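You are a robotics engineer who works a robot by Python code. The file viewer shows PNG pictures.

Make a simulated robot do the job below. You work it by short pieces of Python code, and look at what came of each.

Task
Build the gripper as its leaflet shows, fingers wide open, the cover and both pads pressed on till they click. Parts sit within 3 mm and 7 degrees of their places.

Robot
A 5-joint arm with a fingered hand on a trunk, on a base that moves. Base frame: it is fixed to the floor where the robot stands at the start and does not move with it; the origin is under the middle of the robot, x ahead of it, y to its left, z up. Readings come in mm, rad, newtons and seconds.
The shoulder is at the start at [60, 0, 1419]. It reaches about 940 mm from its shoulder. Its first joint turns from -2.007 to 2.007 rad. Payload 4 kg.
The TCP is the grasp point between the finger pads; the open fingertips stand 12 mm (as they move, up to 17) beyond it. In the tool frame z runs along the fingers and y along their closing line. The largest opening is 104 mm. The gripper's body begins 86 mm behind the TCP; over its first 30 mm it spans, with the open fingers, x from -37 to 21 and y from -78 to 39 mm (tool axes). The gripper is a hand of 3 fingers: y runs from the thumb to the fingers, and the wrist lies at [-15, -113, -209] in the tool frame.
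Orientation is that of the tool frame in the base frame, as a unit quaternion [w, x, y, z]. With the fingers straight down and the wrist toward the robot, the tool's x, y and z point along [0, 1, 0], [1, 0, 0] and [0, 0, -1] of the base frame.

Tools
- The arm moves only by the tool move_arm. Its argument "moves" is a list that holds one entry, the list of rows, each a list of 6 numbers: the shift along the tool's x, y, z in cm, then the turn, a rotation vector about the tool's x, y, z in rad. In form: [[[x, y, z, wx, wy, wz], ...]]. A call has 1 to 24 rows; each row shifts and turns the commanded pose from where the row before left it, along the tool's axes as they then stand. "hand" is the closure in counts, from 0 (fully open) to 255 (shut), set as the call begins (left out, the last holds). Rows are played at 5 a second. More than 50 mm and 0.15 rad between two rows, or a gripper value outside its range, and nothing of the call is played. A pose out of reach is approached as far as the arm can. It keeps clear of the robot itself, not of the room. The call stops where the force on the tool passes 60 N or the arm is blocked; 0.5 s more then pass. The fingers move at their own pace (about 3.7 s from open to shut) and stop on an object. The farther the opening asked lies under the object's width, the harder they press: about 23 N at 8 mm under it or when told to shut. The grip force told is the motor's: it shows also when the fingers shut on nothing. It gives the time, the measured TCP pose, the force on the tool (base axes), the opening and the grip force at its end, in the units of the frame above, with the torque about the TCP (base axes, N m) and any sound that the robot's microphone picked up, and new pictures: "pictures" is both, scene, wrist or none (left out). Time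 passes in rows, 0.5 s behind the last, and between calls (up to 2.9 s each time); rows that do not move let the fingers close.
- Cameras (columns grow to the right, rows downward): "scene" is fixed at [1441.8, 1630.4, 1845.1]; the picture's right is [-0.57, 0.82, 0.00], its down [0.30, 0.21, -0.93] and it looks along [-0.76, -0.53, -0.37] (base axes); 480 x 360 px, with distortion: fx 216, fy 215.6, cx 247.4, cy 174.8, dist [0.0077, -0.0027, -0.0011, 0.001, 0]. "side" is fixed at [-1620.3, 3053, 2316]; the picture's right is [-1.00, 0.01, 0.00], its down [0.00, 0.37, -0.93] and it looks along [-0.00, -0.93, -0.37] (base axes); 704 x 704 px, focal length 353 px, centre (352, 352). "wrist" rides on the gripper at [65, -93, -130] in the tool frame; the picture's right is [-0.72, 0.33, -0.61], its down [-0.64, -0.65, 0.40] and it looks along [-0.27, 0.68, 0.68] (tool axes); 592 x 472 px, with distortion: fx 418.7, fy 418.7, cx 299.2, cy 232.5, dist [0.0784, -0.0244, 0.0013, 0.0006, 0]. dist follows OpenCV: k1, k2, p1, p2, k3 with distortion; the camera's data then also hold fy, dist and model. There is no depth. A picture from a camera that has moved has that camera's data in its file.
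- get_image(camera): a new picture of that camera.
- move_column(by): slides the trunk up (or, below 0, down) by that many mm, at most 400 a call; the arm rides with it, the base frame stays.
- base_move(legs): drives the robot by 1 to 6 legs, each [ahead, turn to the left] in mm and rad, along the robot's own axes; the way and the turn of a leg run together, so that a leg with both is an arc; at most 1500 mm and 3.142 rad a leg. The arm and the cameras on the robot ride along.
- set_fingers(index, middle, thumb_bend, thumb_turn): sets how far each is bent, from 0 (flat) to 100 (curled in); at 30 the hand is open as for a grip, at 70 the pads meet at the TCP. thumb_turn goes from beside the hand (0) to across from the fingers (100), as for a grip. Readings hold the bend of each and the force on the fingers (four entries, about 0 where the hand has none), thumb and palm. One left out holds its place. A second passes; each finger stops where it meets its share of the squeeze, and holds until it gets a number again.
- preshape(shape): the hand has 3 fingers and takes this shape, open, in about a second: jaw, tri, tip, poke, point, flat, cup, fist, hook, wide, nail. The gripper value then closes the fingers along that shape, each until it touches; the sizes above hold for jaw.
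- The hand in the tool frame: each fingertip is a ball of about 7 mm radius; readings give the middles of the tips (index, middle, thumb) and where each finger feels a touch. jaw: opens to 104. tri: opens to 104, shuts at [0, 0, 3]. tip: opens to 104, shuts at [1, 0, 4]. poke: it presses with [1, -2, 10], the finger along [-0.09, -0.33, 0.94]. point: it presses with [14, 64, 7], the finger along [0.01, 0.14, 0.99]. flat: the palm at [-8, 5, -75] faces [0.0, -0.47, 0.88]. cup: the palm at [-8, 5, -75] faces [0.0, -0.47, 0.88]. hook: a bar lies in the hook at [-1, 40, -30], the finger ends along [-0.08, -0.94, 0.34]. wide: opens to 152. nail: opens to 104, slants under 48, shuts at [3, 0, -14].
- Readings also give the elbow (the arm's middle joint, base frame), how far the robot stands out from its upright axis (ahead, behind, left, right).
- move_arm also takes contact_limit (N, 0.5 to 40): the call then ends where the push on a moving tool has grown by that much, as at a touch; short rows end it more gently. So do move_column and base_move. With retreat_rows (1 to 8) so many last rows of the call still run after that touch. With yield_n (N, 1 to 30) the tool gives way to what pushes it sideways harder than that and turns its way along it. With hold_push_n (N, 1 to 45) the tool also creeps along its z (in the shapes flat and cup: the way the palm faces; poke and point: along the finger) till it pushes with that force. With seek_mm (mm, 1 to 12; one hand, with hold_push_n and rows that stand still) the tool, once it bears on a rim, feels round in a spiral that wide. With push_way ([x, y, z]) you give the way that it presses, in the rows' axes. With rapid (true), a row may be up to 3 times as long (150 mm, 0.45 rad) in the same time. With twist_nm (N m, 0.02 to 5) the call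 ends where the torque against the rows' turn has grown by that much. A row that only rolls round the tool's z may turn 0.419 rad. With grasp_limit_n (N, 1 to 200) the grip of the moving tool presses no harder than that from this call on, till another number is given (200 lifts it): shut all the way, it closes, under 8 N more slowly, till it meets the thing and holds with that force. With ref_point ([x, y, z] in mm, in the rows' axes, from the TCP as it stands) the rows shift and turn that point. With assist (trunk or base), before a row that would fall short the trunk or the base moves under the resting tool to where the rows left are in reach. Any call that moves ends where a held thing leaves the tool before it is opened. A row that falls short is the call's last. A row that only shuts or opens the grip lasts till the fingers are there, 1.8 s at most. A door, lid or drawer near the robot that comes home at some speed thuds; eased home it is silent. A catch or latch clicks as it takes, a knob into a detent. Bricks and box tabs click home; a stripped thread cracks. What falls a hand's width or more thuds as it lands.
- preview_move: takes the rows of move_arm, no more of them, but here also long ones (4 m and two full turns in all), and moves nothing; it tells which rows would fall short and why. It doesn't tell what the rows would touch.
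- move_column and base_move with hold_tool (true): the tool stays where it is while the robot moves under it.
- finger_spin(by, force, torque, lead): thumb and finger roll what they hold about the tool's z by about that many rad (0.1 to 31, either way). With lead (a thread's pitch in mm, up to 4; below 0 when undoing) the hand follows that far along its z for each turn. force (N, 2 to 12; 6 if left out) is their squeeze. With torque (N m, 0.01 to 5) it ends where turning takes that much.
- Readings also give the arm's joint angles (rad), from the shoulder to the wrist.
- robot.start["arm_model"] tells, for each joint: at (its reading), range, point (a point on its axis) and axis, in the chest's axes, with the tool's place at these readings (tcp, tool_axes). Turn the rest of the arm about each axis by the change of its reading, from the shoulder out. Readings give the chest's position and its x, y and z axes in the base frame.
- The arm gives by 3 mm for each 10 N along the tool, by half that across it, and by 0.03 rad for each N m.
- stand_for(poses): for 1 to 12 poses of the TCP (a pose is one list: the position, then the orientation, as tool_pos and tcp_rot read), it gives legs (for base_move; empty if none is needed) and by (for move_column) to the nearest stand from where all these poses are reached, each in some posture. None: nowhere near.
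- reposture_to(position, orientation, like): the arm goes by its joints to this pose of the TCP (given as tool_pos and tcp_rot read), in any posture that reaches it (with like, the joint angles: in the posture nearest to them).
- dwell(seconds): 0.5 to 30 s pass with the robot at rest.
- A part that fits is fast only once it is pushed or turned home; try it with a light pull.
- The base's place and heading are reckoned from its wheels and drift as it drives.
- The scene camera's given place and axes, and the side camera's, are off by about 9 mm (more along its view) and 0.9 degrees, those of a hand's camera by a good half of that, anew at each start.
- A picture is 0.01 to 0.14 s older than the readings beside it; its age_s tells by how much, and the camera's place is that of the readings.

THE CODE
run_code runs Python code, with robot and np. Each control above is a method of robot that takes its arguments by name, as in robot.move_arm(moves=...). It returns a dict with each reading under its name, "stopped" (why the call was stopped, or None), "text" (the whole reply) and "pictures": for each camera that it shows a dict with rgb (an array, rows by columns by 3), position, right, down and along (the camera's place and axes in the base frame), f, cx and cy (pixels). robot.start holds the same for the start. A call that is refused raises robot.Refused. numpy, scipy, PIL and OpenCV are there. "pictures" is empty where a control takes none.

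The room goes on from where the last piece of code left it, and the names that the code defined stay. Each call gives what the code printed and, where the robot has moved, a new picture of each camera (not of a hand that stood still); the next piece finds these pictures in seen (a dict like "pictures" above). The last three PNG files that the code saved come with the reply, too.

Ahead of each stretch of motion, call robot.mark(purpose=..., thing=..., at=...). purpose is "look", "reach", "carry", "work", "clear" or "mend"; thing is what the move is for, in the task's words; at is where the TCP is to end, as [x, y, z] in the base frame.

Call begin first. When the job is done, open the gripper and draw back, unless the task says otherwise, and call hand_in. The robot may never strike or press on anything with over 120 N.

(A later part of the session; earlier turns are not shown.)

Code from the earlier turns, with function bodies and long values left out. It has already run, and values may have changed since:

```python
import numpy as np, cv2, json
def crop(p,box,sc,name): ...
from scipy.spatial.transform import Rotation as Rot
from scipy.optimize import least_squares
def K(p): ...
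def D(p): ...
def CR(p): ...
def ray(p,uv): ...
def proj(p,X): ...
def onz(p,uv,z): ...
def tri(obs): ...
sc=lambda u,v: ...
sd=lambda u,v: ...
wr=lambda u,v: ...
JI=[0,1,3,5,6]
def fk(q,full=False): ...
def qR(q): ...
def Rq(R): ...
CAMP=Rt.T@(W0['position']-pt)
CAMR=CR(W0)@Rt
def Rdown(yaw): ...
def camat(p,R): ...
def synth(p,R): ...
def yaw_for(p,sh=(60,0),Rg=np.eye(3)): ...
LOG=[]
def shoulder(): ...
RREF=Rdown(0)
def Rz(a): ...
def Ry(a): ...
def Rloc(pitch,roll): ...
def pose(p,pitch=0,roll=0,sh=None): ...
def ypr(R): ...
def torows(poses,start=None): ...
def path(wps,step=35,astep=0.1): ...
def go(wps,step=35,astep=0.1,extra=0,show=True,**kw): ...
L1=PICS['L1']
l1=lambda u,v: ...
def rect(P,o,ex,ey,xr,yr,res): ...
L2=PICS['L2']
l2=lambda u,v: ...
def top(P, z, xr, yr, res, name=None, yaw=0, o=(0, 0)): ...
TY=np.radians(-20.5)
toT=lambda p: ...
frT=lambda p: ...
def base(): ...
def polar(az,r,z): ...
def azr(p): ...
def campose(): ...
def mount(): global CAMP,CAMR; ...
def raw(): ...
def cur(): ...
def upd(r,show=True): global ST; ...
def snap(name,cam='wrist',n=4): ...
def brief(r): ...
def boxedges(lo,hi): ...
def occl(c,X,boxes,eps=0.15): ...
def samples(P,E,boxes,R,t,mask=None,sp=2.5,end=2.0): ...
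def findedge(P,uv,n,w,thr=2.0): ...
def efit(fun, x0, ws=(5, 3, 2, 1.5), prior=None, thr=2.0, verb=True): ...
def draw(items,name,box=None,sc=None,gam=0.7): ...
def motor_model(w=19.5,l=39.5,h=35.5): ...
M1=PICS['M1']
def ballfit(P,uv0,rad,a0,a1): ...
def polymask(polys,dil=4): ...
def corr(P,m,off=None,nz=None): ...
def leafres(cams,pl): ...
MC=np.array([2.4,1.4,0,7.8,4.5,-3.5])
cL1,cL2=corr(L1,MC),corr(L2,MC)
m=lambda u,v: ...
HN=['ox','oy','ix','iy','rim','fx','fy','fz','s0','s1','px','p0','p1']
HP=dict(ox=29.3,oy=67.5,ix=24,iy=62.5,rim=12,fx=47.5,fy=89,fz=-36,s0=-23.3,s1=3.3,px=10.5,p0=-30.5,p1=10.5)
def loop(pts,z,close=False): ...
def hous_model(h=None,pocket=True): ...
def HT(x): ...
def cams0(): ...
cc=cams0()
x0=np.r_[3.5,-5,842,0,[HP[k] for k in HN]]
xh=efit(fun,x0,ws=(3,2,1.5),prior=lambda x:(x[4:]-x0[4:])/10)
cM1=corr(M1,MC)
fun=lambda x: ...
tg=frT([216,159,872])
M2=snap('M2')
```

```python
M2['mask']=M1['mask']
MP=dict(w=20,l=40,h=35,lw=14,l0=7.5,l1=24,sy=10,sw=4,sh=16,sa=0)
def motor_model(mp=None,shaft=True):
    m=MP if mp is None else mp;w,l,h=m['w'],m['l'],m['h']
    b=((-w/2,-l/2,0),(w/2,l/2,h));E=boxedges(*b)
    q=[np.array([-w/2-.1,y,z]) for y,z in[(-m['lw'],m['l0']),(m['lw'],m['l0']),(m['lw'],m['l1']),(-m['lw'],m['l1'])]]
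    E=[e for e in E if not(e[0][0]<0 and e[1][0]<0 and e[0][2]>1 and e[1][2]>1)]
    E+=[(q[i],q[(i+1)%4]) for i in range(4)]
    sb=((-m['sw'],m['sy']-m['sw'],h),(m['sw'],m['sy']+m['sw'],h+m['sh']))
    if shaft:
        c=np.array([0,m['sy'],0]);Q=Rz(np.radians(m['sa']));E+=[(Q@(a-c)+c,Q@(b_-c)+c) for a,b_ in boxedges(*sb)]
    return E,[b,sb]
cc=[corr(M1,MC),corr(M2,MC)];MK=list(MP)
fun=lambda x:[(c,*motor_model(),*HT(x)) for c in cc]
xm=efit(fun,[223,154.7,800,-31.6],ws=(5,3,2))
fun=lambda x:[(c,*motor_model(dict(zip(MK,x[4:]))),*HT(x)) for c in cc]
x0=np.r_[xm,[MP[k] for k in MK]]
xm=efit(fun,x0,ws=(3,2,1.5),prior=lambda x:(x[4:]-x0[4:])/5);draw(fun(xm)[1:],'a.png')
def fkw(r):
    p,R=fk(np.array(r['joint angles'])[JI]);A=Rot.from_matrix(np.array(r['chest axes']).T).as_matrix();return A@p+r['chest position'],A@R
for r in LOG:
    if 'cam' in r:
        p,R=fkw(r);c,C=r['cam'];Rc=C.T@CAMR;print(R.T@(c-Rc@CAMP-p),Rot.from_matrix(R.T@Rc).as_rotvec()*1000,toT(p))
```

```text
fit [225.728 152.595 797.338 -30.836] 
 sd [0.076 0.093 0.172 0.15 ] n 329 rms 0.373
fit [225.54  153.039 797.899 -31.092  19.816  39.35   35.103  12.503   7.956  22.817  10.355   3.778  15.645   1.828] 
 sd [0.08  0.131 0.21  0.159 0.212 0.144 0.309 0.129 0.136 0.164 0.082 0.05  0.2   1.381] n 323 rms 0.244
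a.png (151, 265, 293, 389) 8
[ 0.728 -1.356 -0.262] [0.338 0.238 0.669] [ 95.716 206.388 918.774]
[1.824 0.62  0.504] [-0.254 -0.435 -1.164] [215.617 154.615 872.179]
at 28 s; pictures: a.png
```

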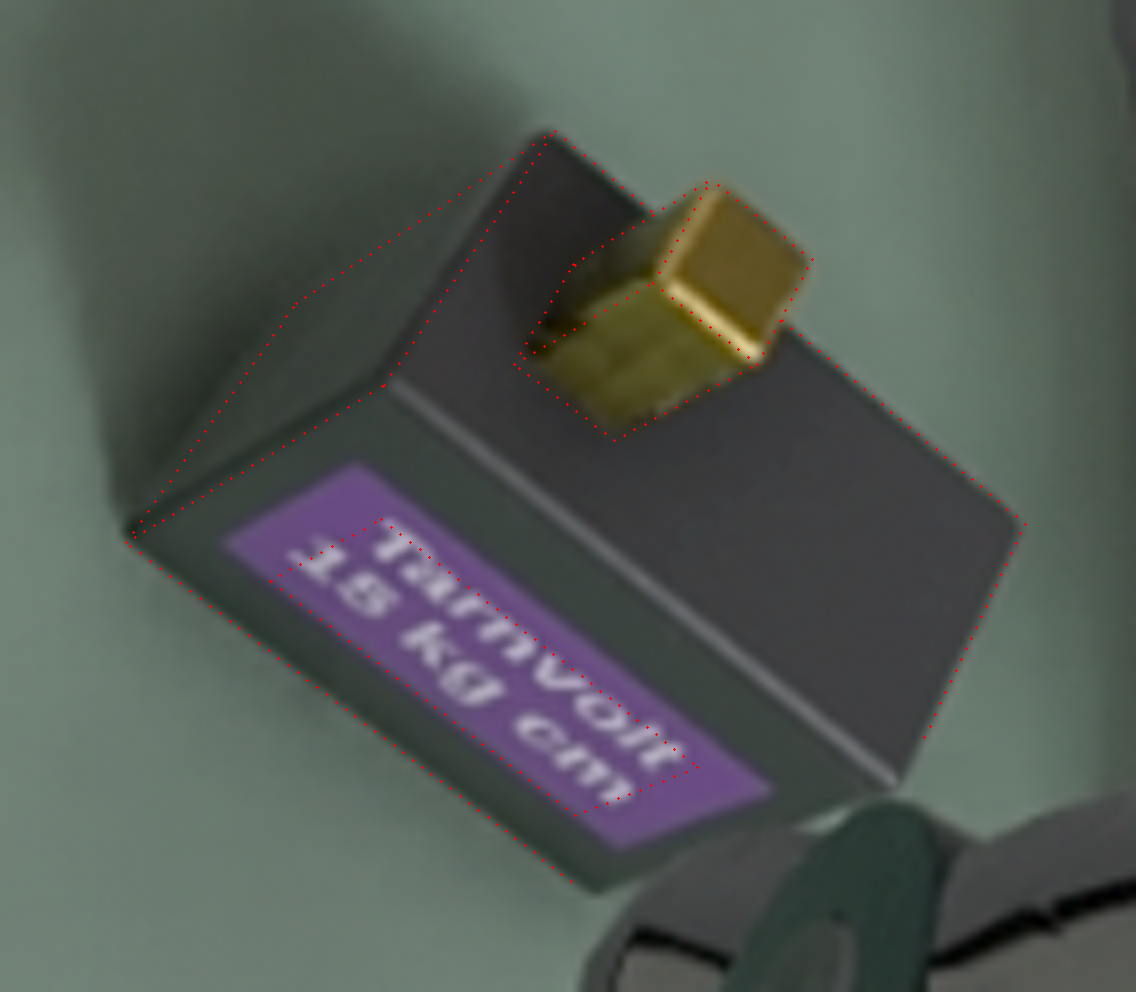

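```python
def onplane(P,uv,R,t,ax,val):
    o,d=ray(P,uv);o=R.T@(o-t);d=R.T@d;return o+d*(val-o[ax])/d[ax]
q=np.array([onplane(cc[1],(151+u/8-.44,265+v/8-.44),*HT(xm),0,-10) for u,v in[(220,544),(357,460),(776,790),(620,850)]]);print(q)
x0=xm.copy();x0[7:10]=np.abs(q[:,1]).mean(),q[[0,3],2].mean(),q[[1,2],2].mean()
xm=efit(fun,x0,ws=(2,1.5),prior=lambda x:(x[4:]-x0[4:])/5);draw(fun(xm)[1:],'a.png');MP.update(dict(zip(MK,xm[4:])))
Rm,tm=HT(xm);g=tm+Rm@[0.8,0,31.5];print(toT(g))
go([(*(g+[0,0,22]),0,0),(*g,0,0)],step=12,show=False)
M3=snap('M3');M3['mask']=M1['mask']
fun=lambda x:[(corr(M3,MC),*motor_model(),*HT(x))]
x3=efit(fun,xm[:4],ws=(3,2,1.5));draw(fun(x3),'b.png');p,R=cur();print(R.T@(frT(x3[:3])-p))
```

```text
[[-10.     16.344   7.775]
 [-10.     16.568  26.599]
 [-10.    -16.205  26.63 ]
 [-10.    -16.301   7.931]]
fit [225.162 152.843 797.974 -31.106  19.45   40.17   35.592  16.796   7.954  26.566  10.825   3.748  15.363   3.127] 
 sd [0.09  0.095 0.195 0.134 0.206 0.106 0.298 0.097 0.125 0.122 0.086 0.049 0.198 1.308] n 348 rms 0.193
a.png (151, 266, 295, 389) 8
[225.847 152.43  829.474]
t 29.6 pos [927.288  89.372 828.259] T [225.007 152.851 828.259] ypr(T) [-29.822  -0.21    0.135] F [0.3, -0.6, -1.1] Tq [0.03, 0.01, 0.01] w 46.6 g 0.0 tips [[0.0, 30.4, 3.6], [-9.5, -4.6, -46.5], [-0.1, -32.6, 2.7]] ff [0.0, 0.0, 0.0, 0.0, 0.0, 0.0] stop None
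fit [225.165 154.132 799.231 -31.484] 
 sd [0.095 0.139 0.229 0.151] n 179 rms 0.228
b.png (183, 245, 337, 375) 7
[ 1.149 -0.609 29.028]
at 30 s; pictures: scene, wrist, side, a.png, b.png
```

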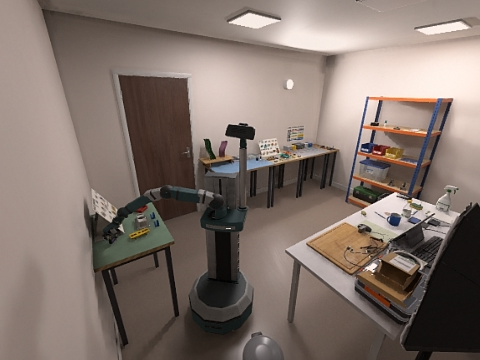

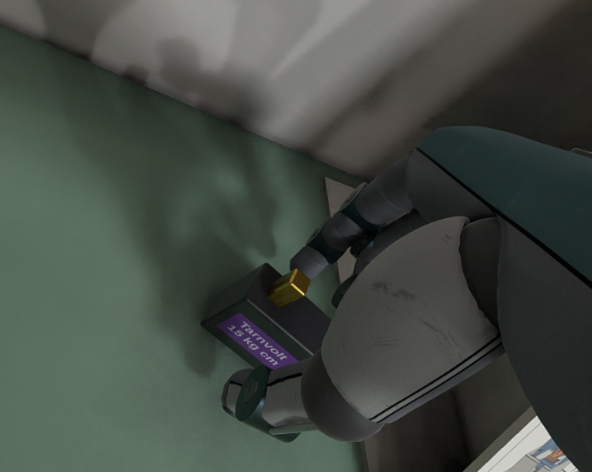

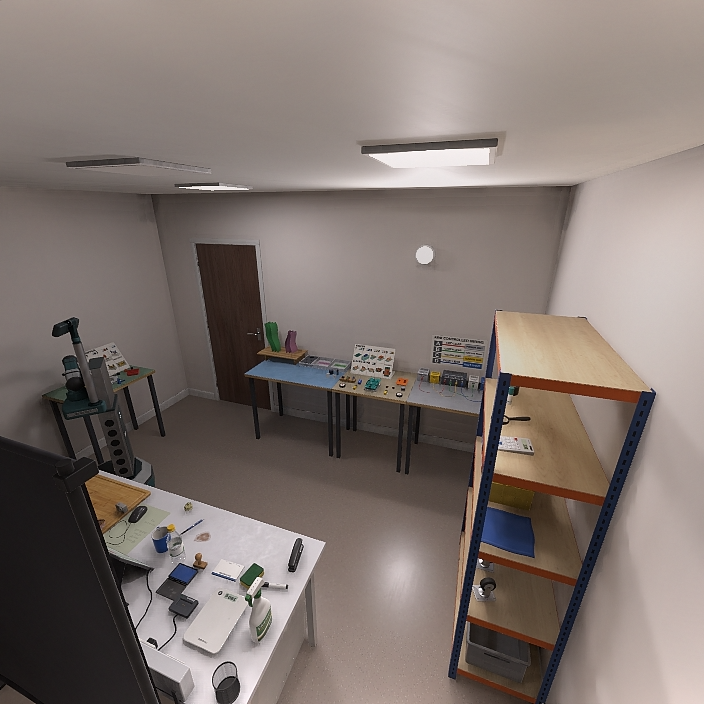

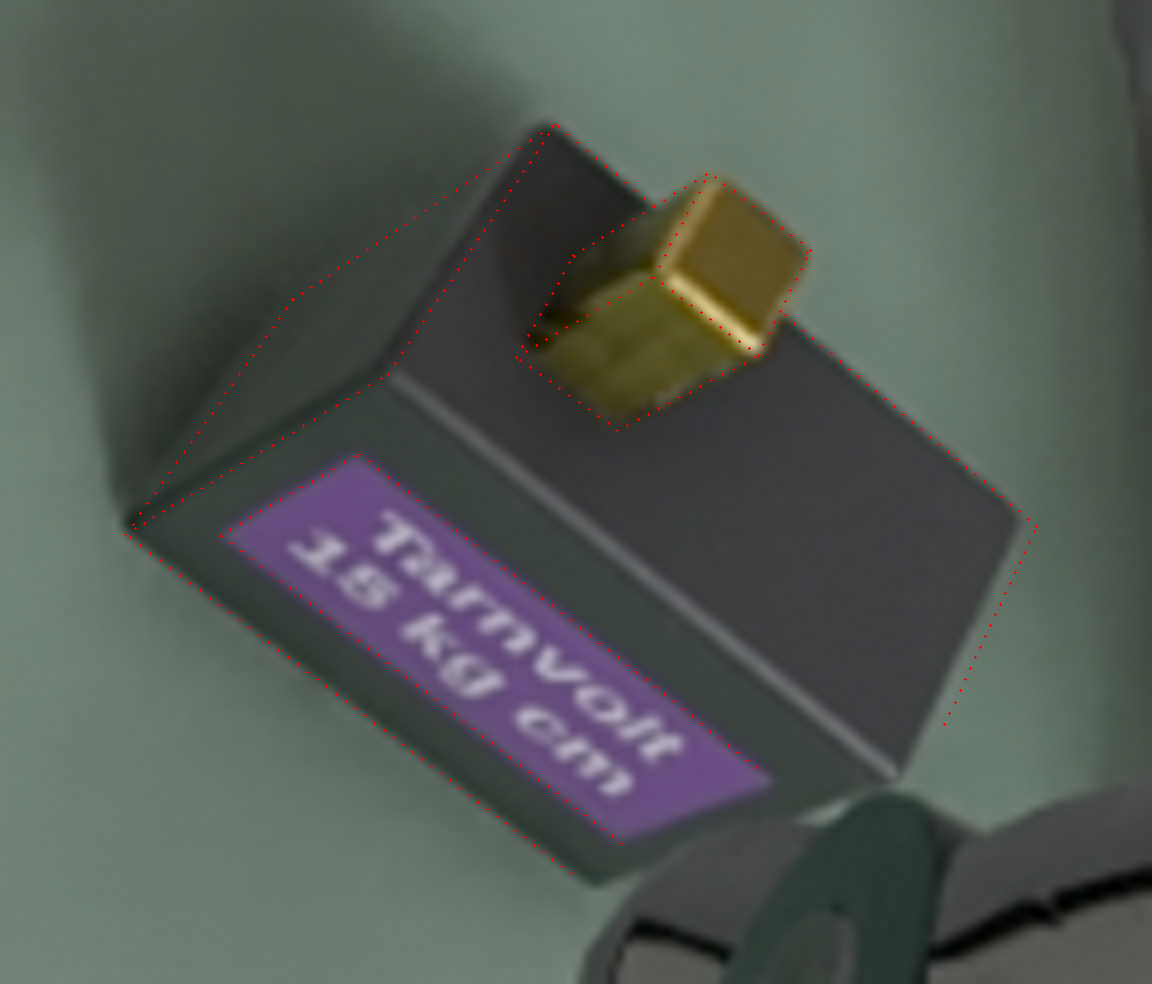

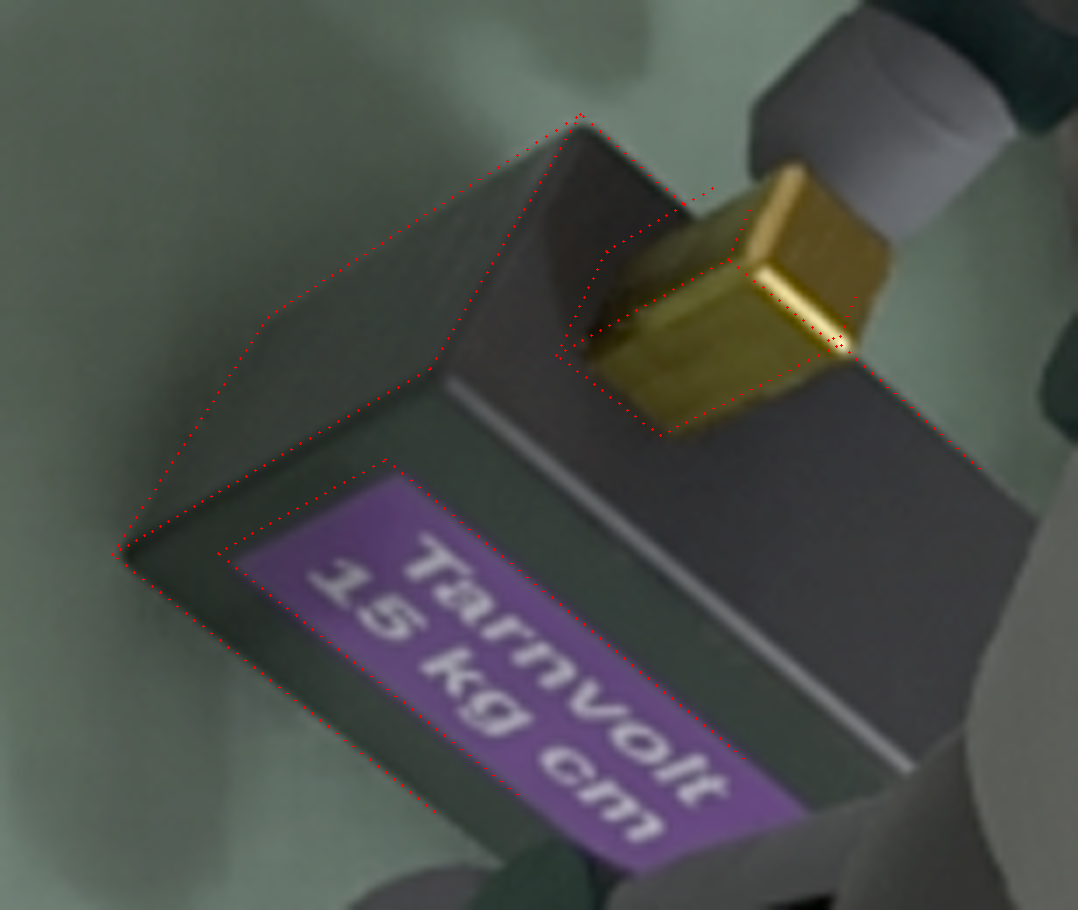

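```python
def grip(hand,n=1,**kw):
    r=upd(robot.move_arm(moves=[[[0]*6]*n],hand=hand,**kw),False);brief(r);return r
grip(255,2,grasp_limit_n=16)
M4=snap('M4');crop(M4,(170,220,370,420),6,'a.png')
```

```text
mean force: [0.1, -0.05, 0.25]
   touch: [[3.7, 7.3, 3.7], -, [-1.0, -12.1, 2.8]]
t 31.7 pos [927.228  89.303 828.622] T [224.976 152.766 828.622] ypr(T) [-29.83   -0.245   0.127] F [-0.5, 0.0, -0.3] Tq [-0.03, -0.01, -0.03] w 11.7 g 16.0 tips [[4.9, 10.4, 4.6], [-9.0, -2.4, -54.6], [-1.6, -17.0, 2.0]] ff [15.2, 0.0, 0.1, 0.1, 15.2, 0.1] stop None
at 32 s; pictures: scene, wrist, side, a.png
```

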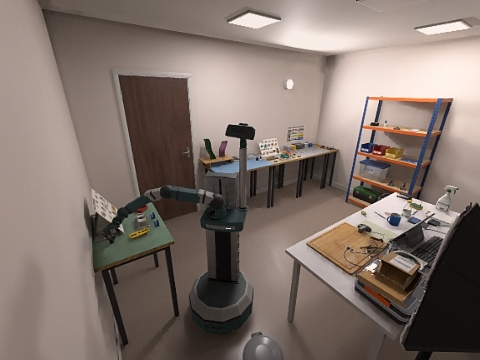

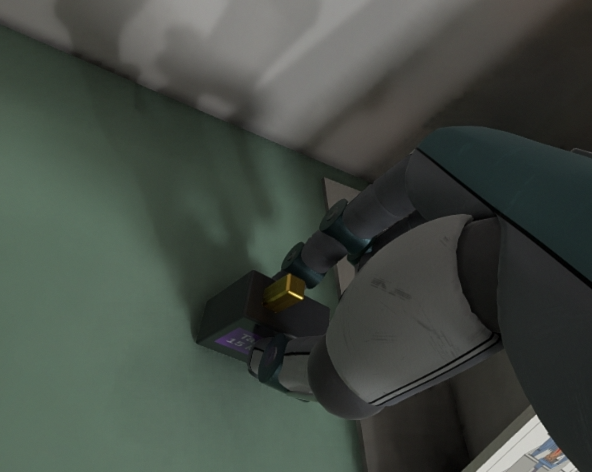

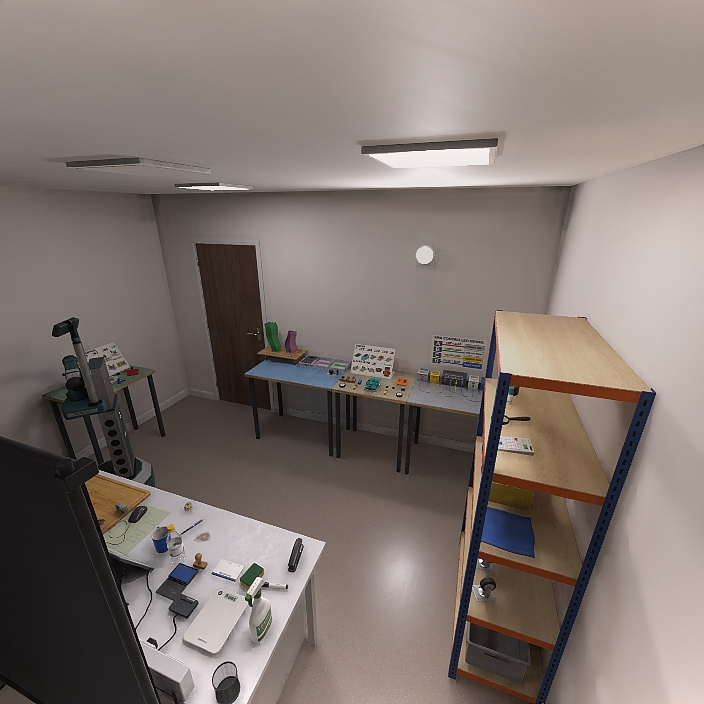

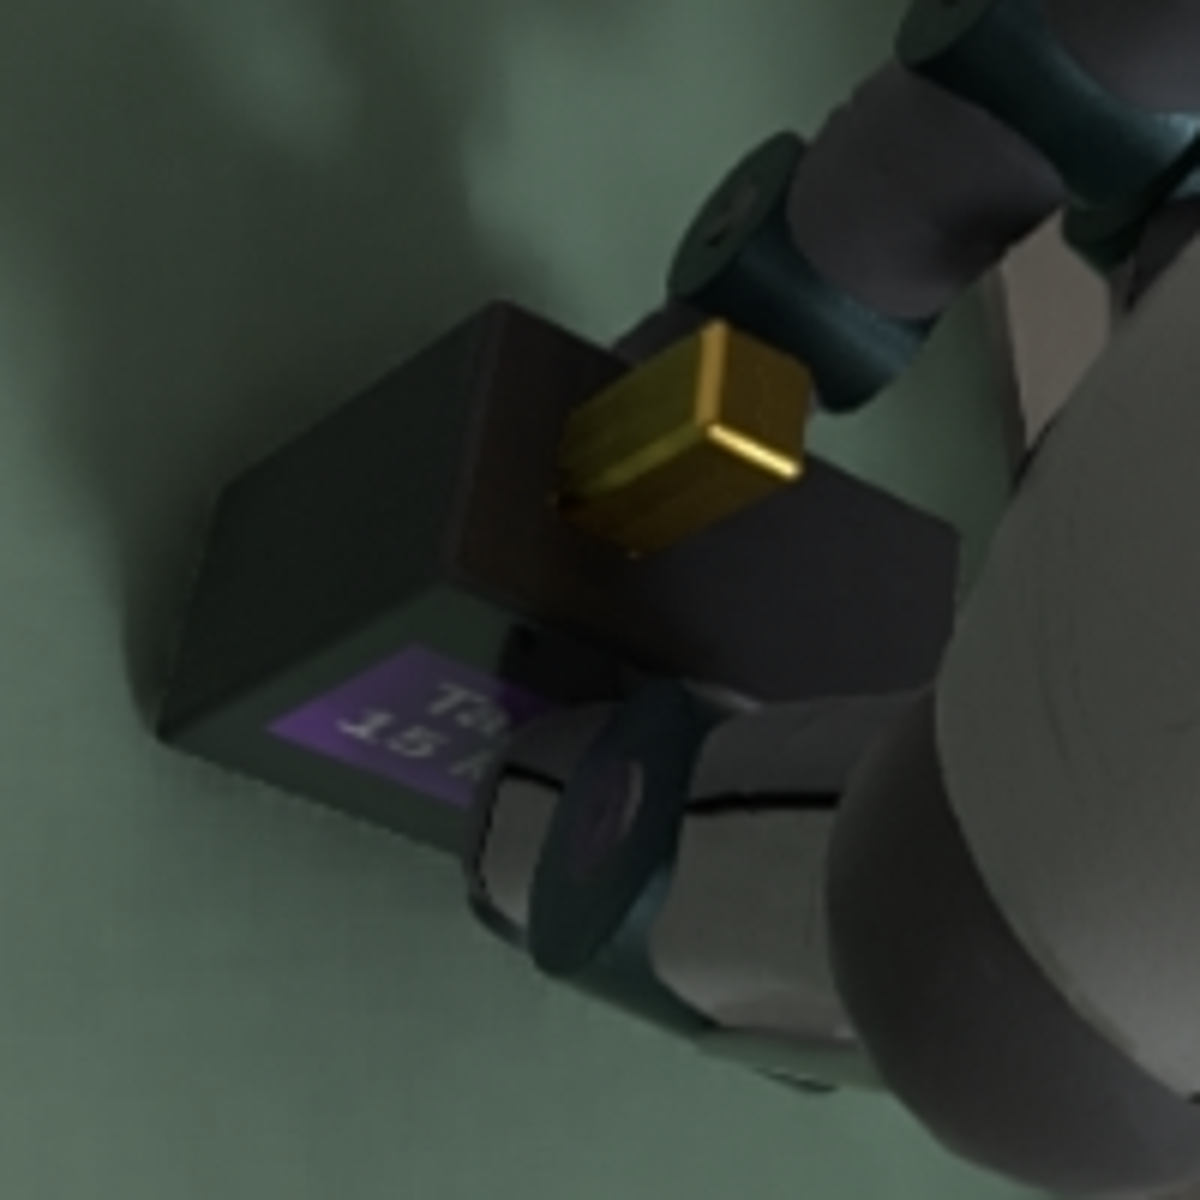

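```python
grip(255,2,grasp_limit_n=7)
M5=snap('M5');crop(M5,(170,220,370,420),6,'a.png')
```

```text
mean force: [-0.1, -0.13, -0.28]
   touch: [[1.8, 6.6, 4.8], -, [4.7, -13.4, 2.9]]
t 32.6 pos [927.218  89.312 828.613] T [224.963 152.771 828.613] ypr(T) [-29.831  -0.239   0.124] F [0.2, -0.9, 1.1] Tq [-0.01, 0.01, -0.01] w 12.4 g 7.9 tips [[0.9, 11.6, 5.0], [-9.4, -2.1, -59.4], [5.1, -18.4, 2.9]] ff [7.6, 0.0, 0.1, 0.0, 7.7, 0.0] stop None
at 33 s; pictures: scene, wrist, side, a.png
```

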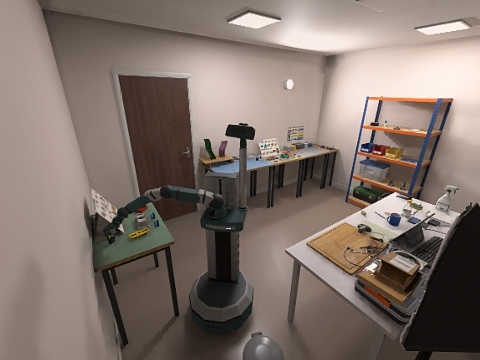

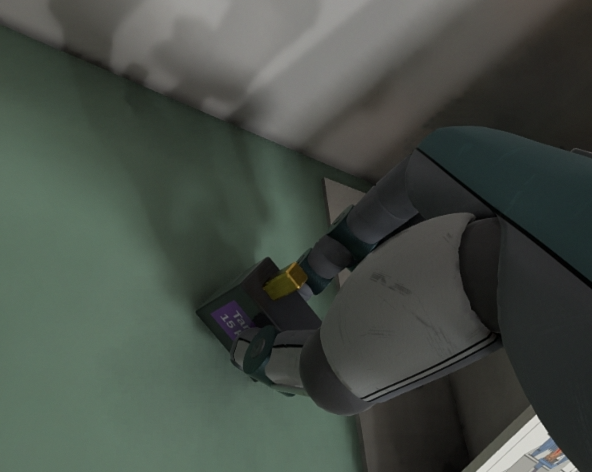

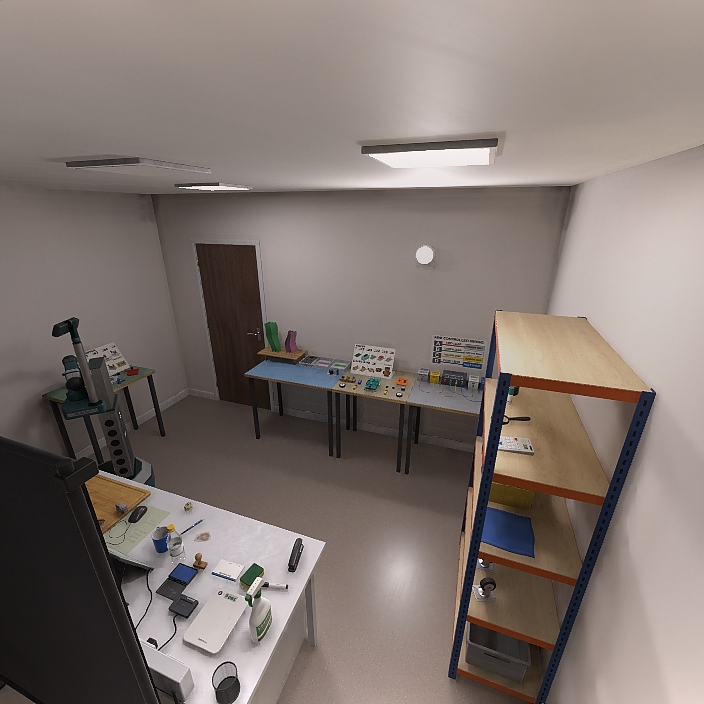

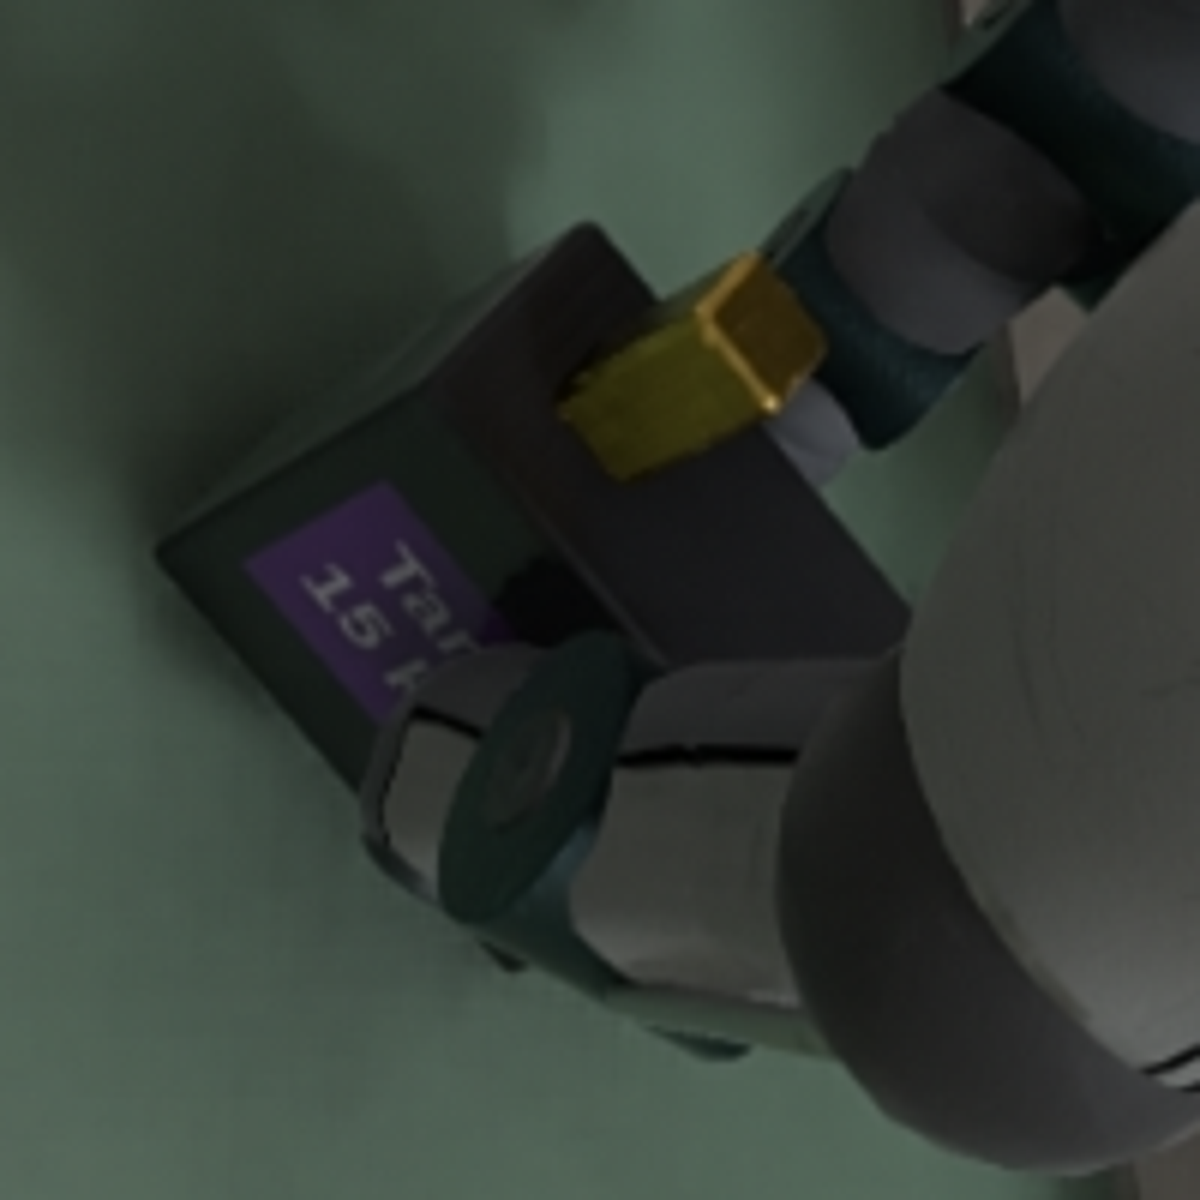

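```python
robot.mark(purpose='carry',thing='motor',at=[float(v) for v in frT([0,-15,838])])
p,R=cur()
go([(*(p+[0,0,14]),0,0)],step=5,show=False)
snap('M6')
```

```text
touch: [[2.2, 7.5, 5.2], -, [1.9, -12.1, 3.0]]
t 33.6 pos [928.21   89.06  843.266] T [225.981 152.881 843.266] ypr(T) [-29.79   -0.082  -0.322] F [-0.3, -0.3, -1.0] Tq [-0.02, 0.0, -0.01] w 12.0 g 7.1 tips [[0.9, 11.6, 5.0], [-9.4, -2.1, -59.4], [3.1, -17.6, 3.4]] ff [7.3, 0.0, 0.0, 0.1, 7.4, 0.0] stop None
at 34 s; pictures: scene, wrist, side
```

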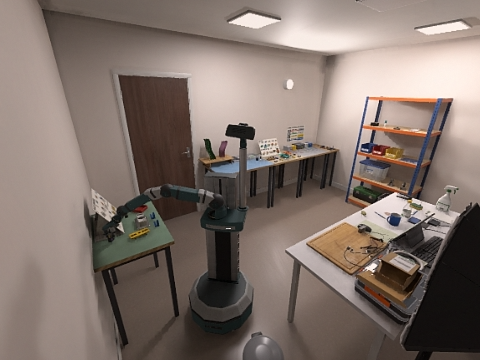

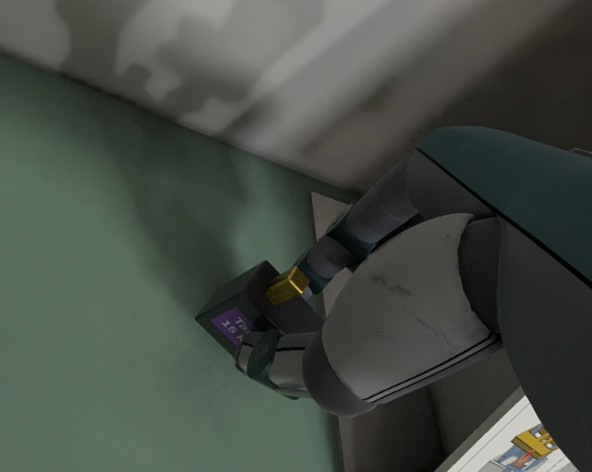

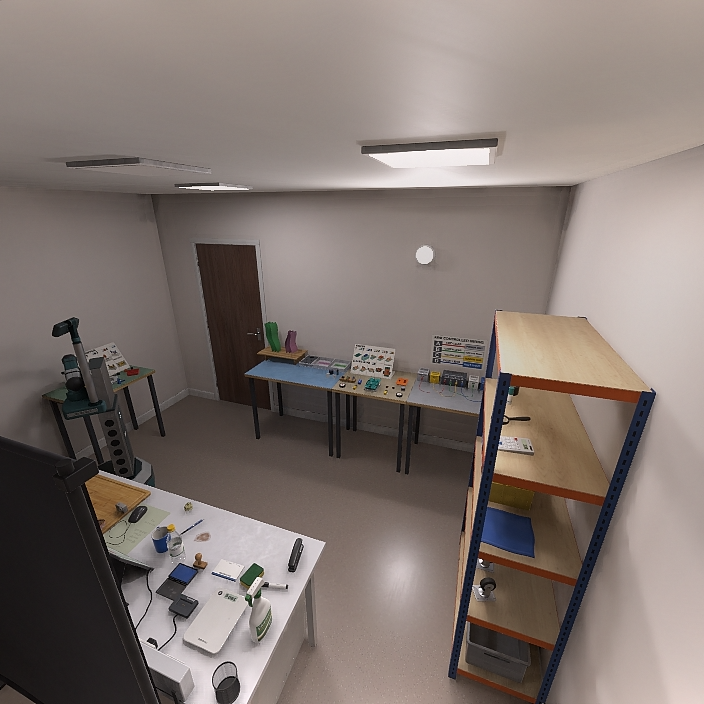

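```python
a,r_=azr(cur()[0])
go([(*polar(a,r_-35,890),0,0),(*polar(a,490,935),0,0)],step=30,show=False)
M7=snap('M7');crop(M7,(170,220,370,420),6,'a.png')
def incam(P,m=None):
    return corr(dict(P,**{k:v for k,v in camat(np.zeros(3),np.eye(3)).items()}),MC if m is None else m)
# free per-picture fits of the motor, with its length as the scale
M2['mask']=M3['mask']=polymask([[[220,385],[235,368],[265,364],[280,367],[310,355],[322,345],[335,305],[380,240],[592,200],[592,472],[285,445],[222,415]]],3)
cc=[corr(P,MC) for P in(M1,M2,M3)]
fun=lambda x:[(c,*motor_model(dict(zip(MK,x[12:]))),*HT(x[4*i:4*i+4])) for i,c in enumerate(cc)]
x0=np.r_[np.tile([225.3,153,798,-31.1],3),20,40,35.5,16.4,7.9,26.6,10.2,3.8,15.6,0]
xm=efit(fun,x0,ws=(3,2,1.5),prior=lambda x:np.r_[(x[12:]-x0[12:])/np.array([5,.01,5,5,5,5,5,5,5,5])]);draw(fun(xm)[2:],'b.png');draw(fun(xm)[1:2],'c.png')
```

```text
touch: [[0.7, 6.8, 4.6], -, [1.0, -12.2, 2.5]]
t 36.3 pos [744.478 298.348 935.406] T [-19.411 284.571 935.406] ypr(T) [-30.395   0.1    -0.375] F [-0.1, -0.3, -0.8] Tq [-0.01, -0.03, 0.01] w 12.6 g 6.9 tips [[1.2, 10.8, 4.1], [-9.4, -2.1, -59.4], [0.5, -18.3, 3.0]] ff [7.4, 0.1, 0.1, 0.1, 7.3, 0.1] stop None
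fit [224.79  153.1   798.347 -31.283 225.585 154.02  798.257 -31.146 225.115 154.368 799.362 -31.417  19.192  40.     35.829  15.665   7.913  26.481   9.855
   3.819  15.423  -2.988] 
 sd [0.467 0.406 0.685 0.327 0.134 0.2   0.473 0.137 0.168 0.243 0.491 0.144 0.141 0.005 0.258 0.071 0.091 0.105 0.053 0.031 0.117 0.667] n 596 rms 0.201
b.png (183, 246, 341, 376) 7
c.png (149, 265, 293, 390) 8
at 36 s; pictures: scene, wrist, side, a.png, b.png, c.png
```

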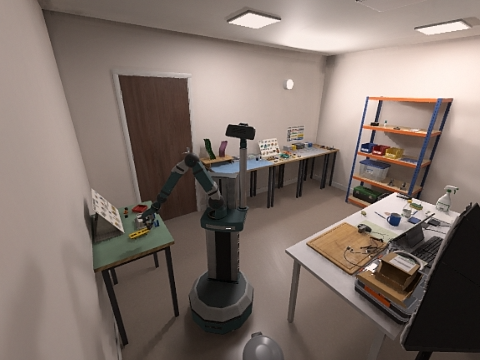

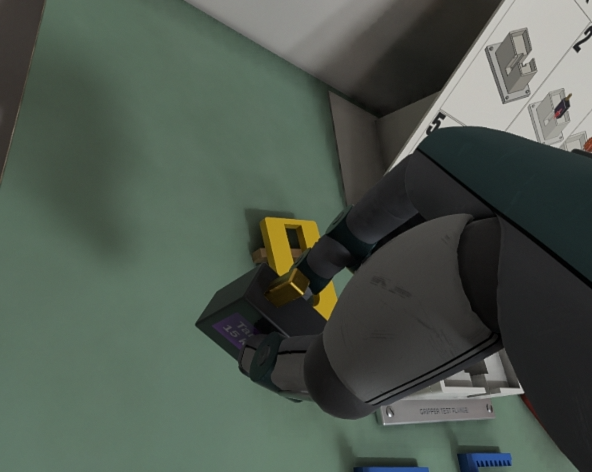

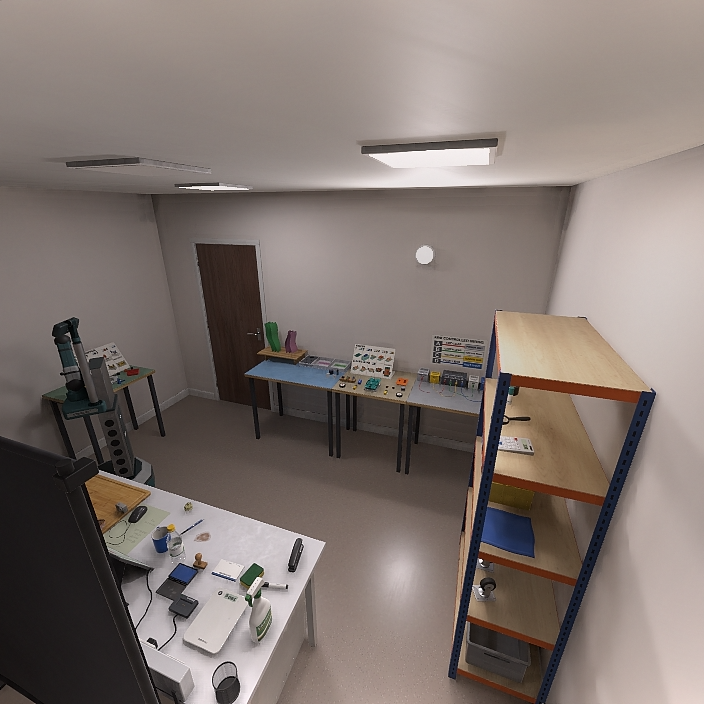

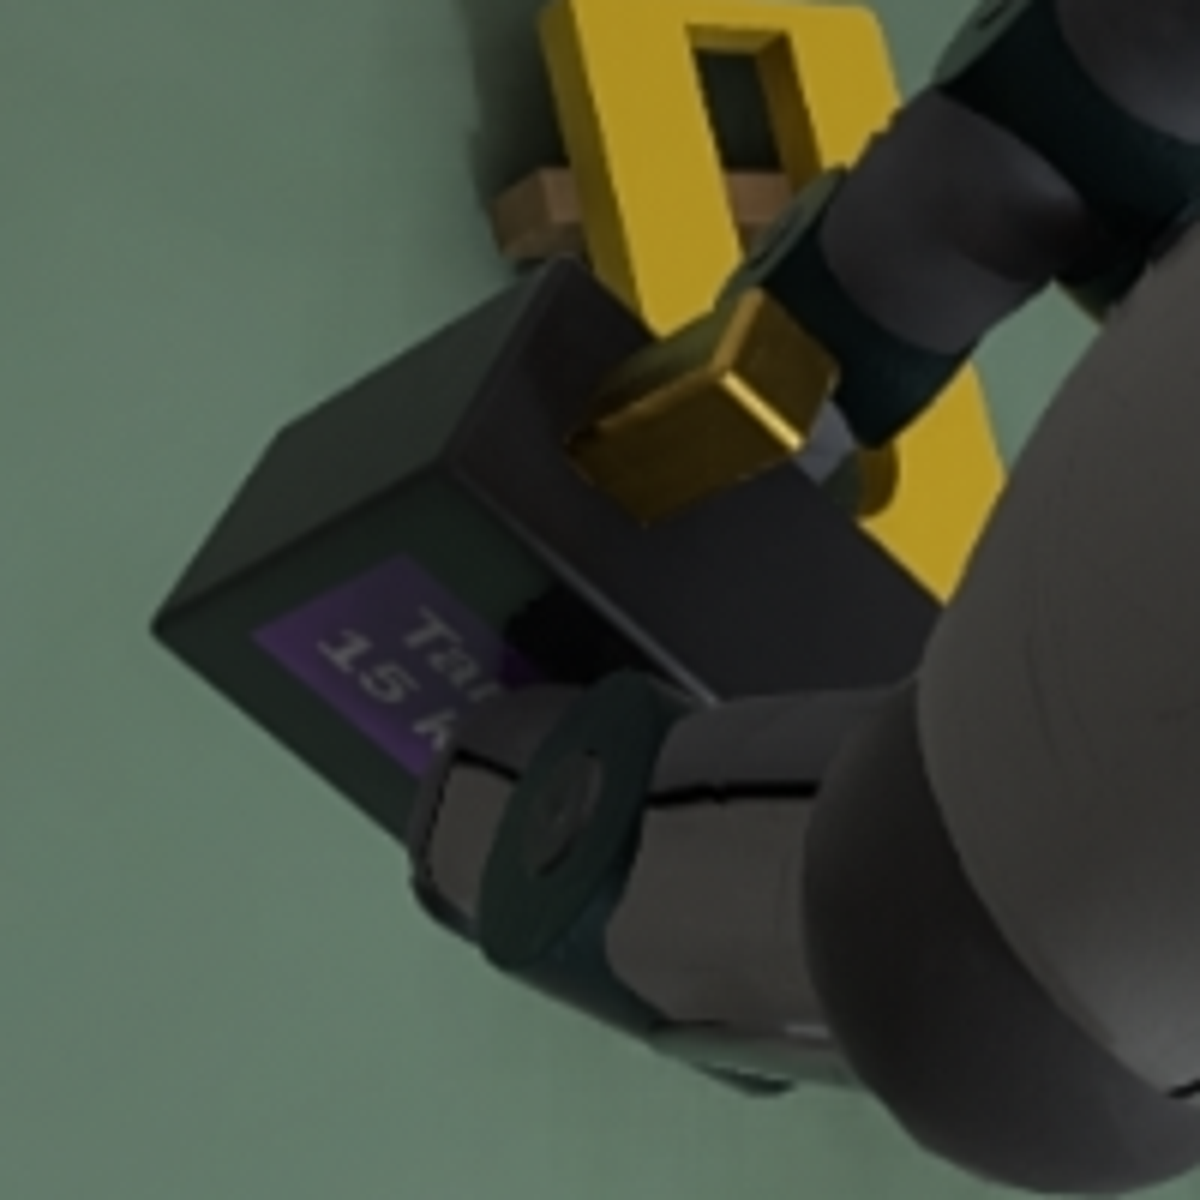

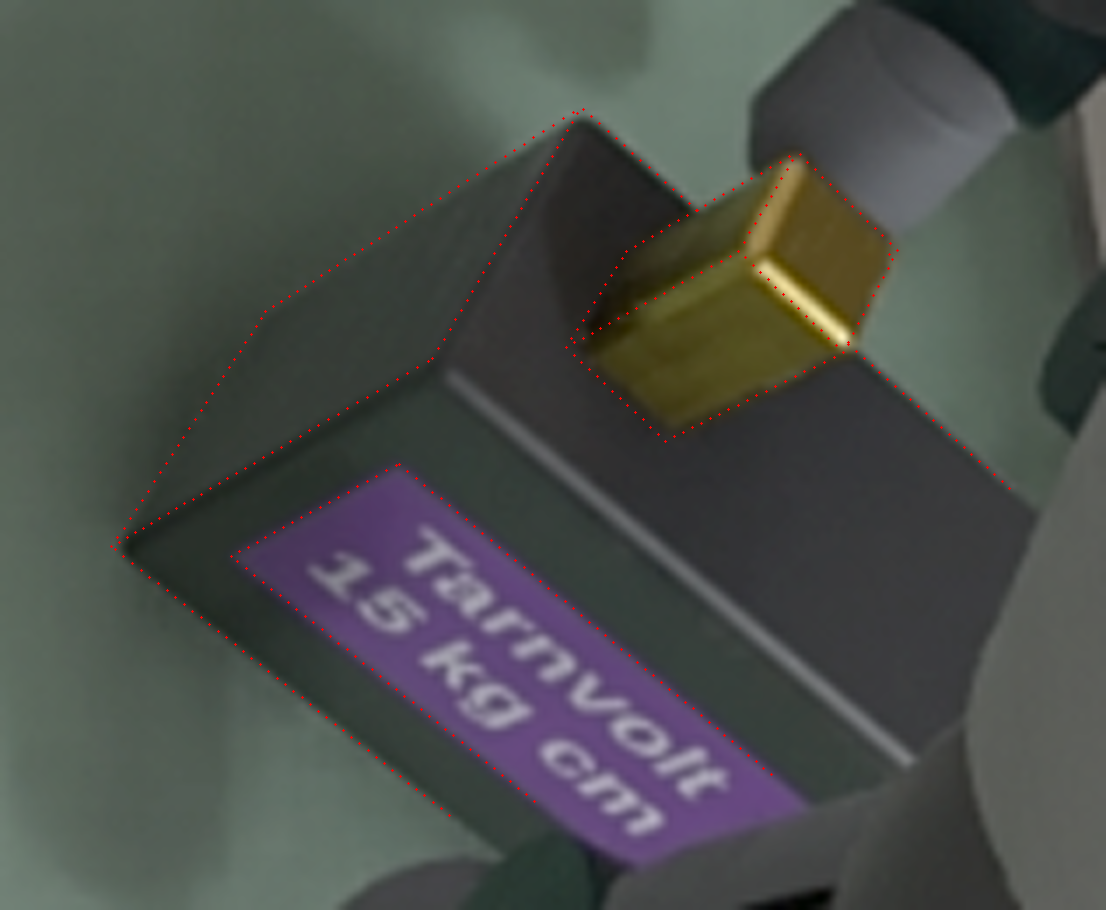

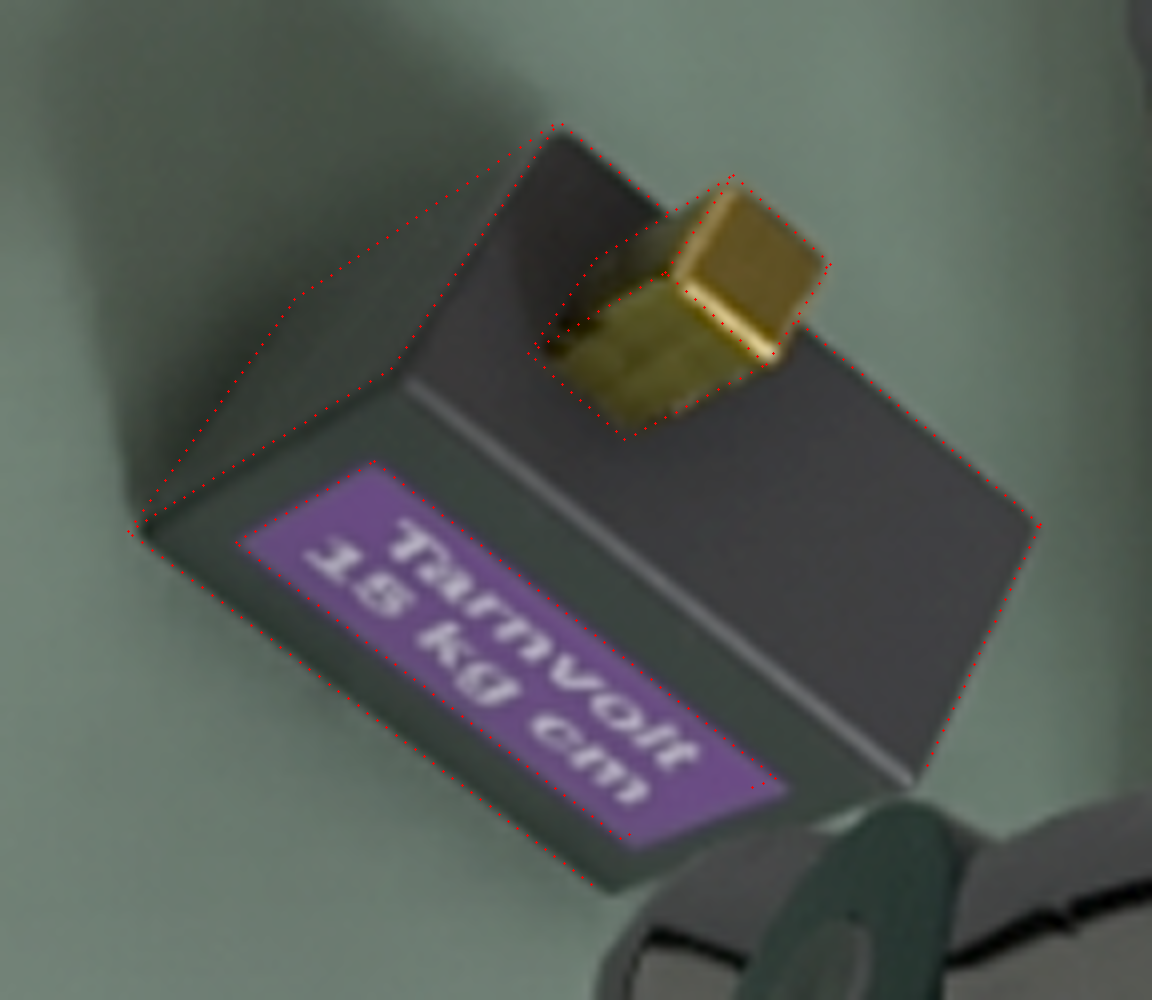

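```python
MP.update(dict(zip(MK,xm[12:])));MP['sa']=0
def IH(x): return RREF.T@Rot.from_rotvec(np.radians(x[3:6])).as_matrix(),np.array(x[:3])
TM=polymask([[[236,360],[240,340],[252,332],[275,330],[285,335],[322,333],[326,320],[345,283],[380,240],[592,200],[592,472],[285,445]],[[252,322],[262,314],[275,325],[260,335]]],3)
M7['mask']=TM;c7=incam(M7)
fun=lambda x:[(c7,*motor_model(),*IH(x))]
xi=efit(fun,[1,-3,29.5,0,0,-1.5],ws=(4,3,2,1.5));draw(fun(xi),'a.png')
def drive_for(tcp,yawT,head,pitch=0,roll=0):
    b=base();u=np.array([np.cos(head),np.sin(head)])
    def f(d):
        R=pose(tcp,pitch,roll,sh=np.r_[b[:2]+u*(d[0]+60),0]);e=np.arctan2(R[1,1],R[0,1])-np.radians(yawT)-TY;return [np.arctan2(np.sin(e),np.cos(e))*500]
    return least_squares(f,[0.]).x[0]
hd=np.radians(85.5)+TY;d=drive_for(frT([3,-9,840]),0.7-xi[5],hd);print(d,hd-base()[2])
r=upd(robot.base_move(legs=[[0,float(hd-base()[2])],[float(d),0]]),False);brief(r);STAND=3
print(toT([*base()[:2],0]),np.degrees(base()[2]-TY))
N1=snap('N1');crop(N1,(0,0,592,472),2.5,'b.png')
```

```text
fit [ 3.057 -3.33  28.465  0.96   2.191 -2.932] 
 sd [0.087 0.184 0.343 0.11  0.169 0.169] n 195 rms 0.225
a.png (178, 245, 336, 371) 7
-593.8875643522293 0.6294640137963142
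   touch: [[1.2, 6.8, 5.1], -, [1.0, -12.6, 3.0]]
t 41.8 pos [635.726  58.301 934.273] T [-37.209  21.641 934.273] ypr(T) [ 7.787  0.267 -0.431] F [0.1, 0.4, 0.3] Tq [-0.05, -0.03, -0.02] w 12.1 g 7.0 tips [[1.2, 10.8, 4.1], [-9.4, -2.1, -59.4], [0.5, -18.3, 3.0]] ff [7.1, 0.1, 0.0, 0.0, 7.1, 0.0] stop None
[-523.971 -120.531    0.   ] 87.53606203030631
at 42 s; pictures: scene, wrist, side, a.png, b.png
```

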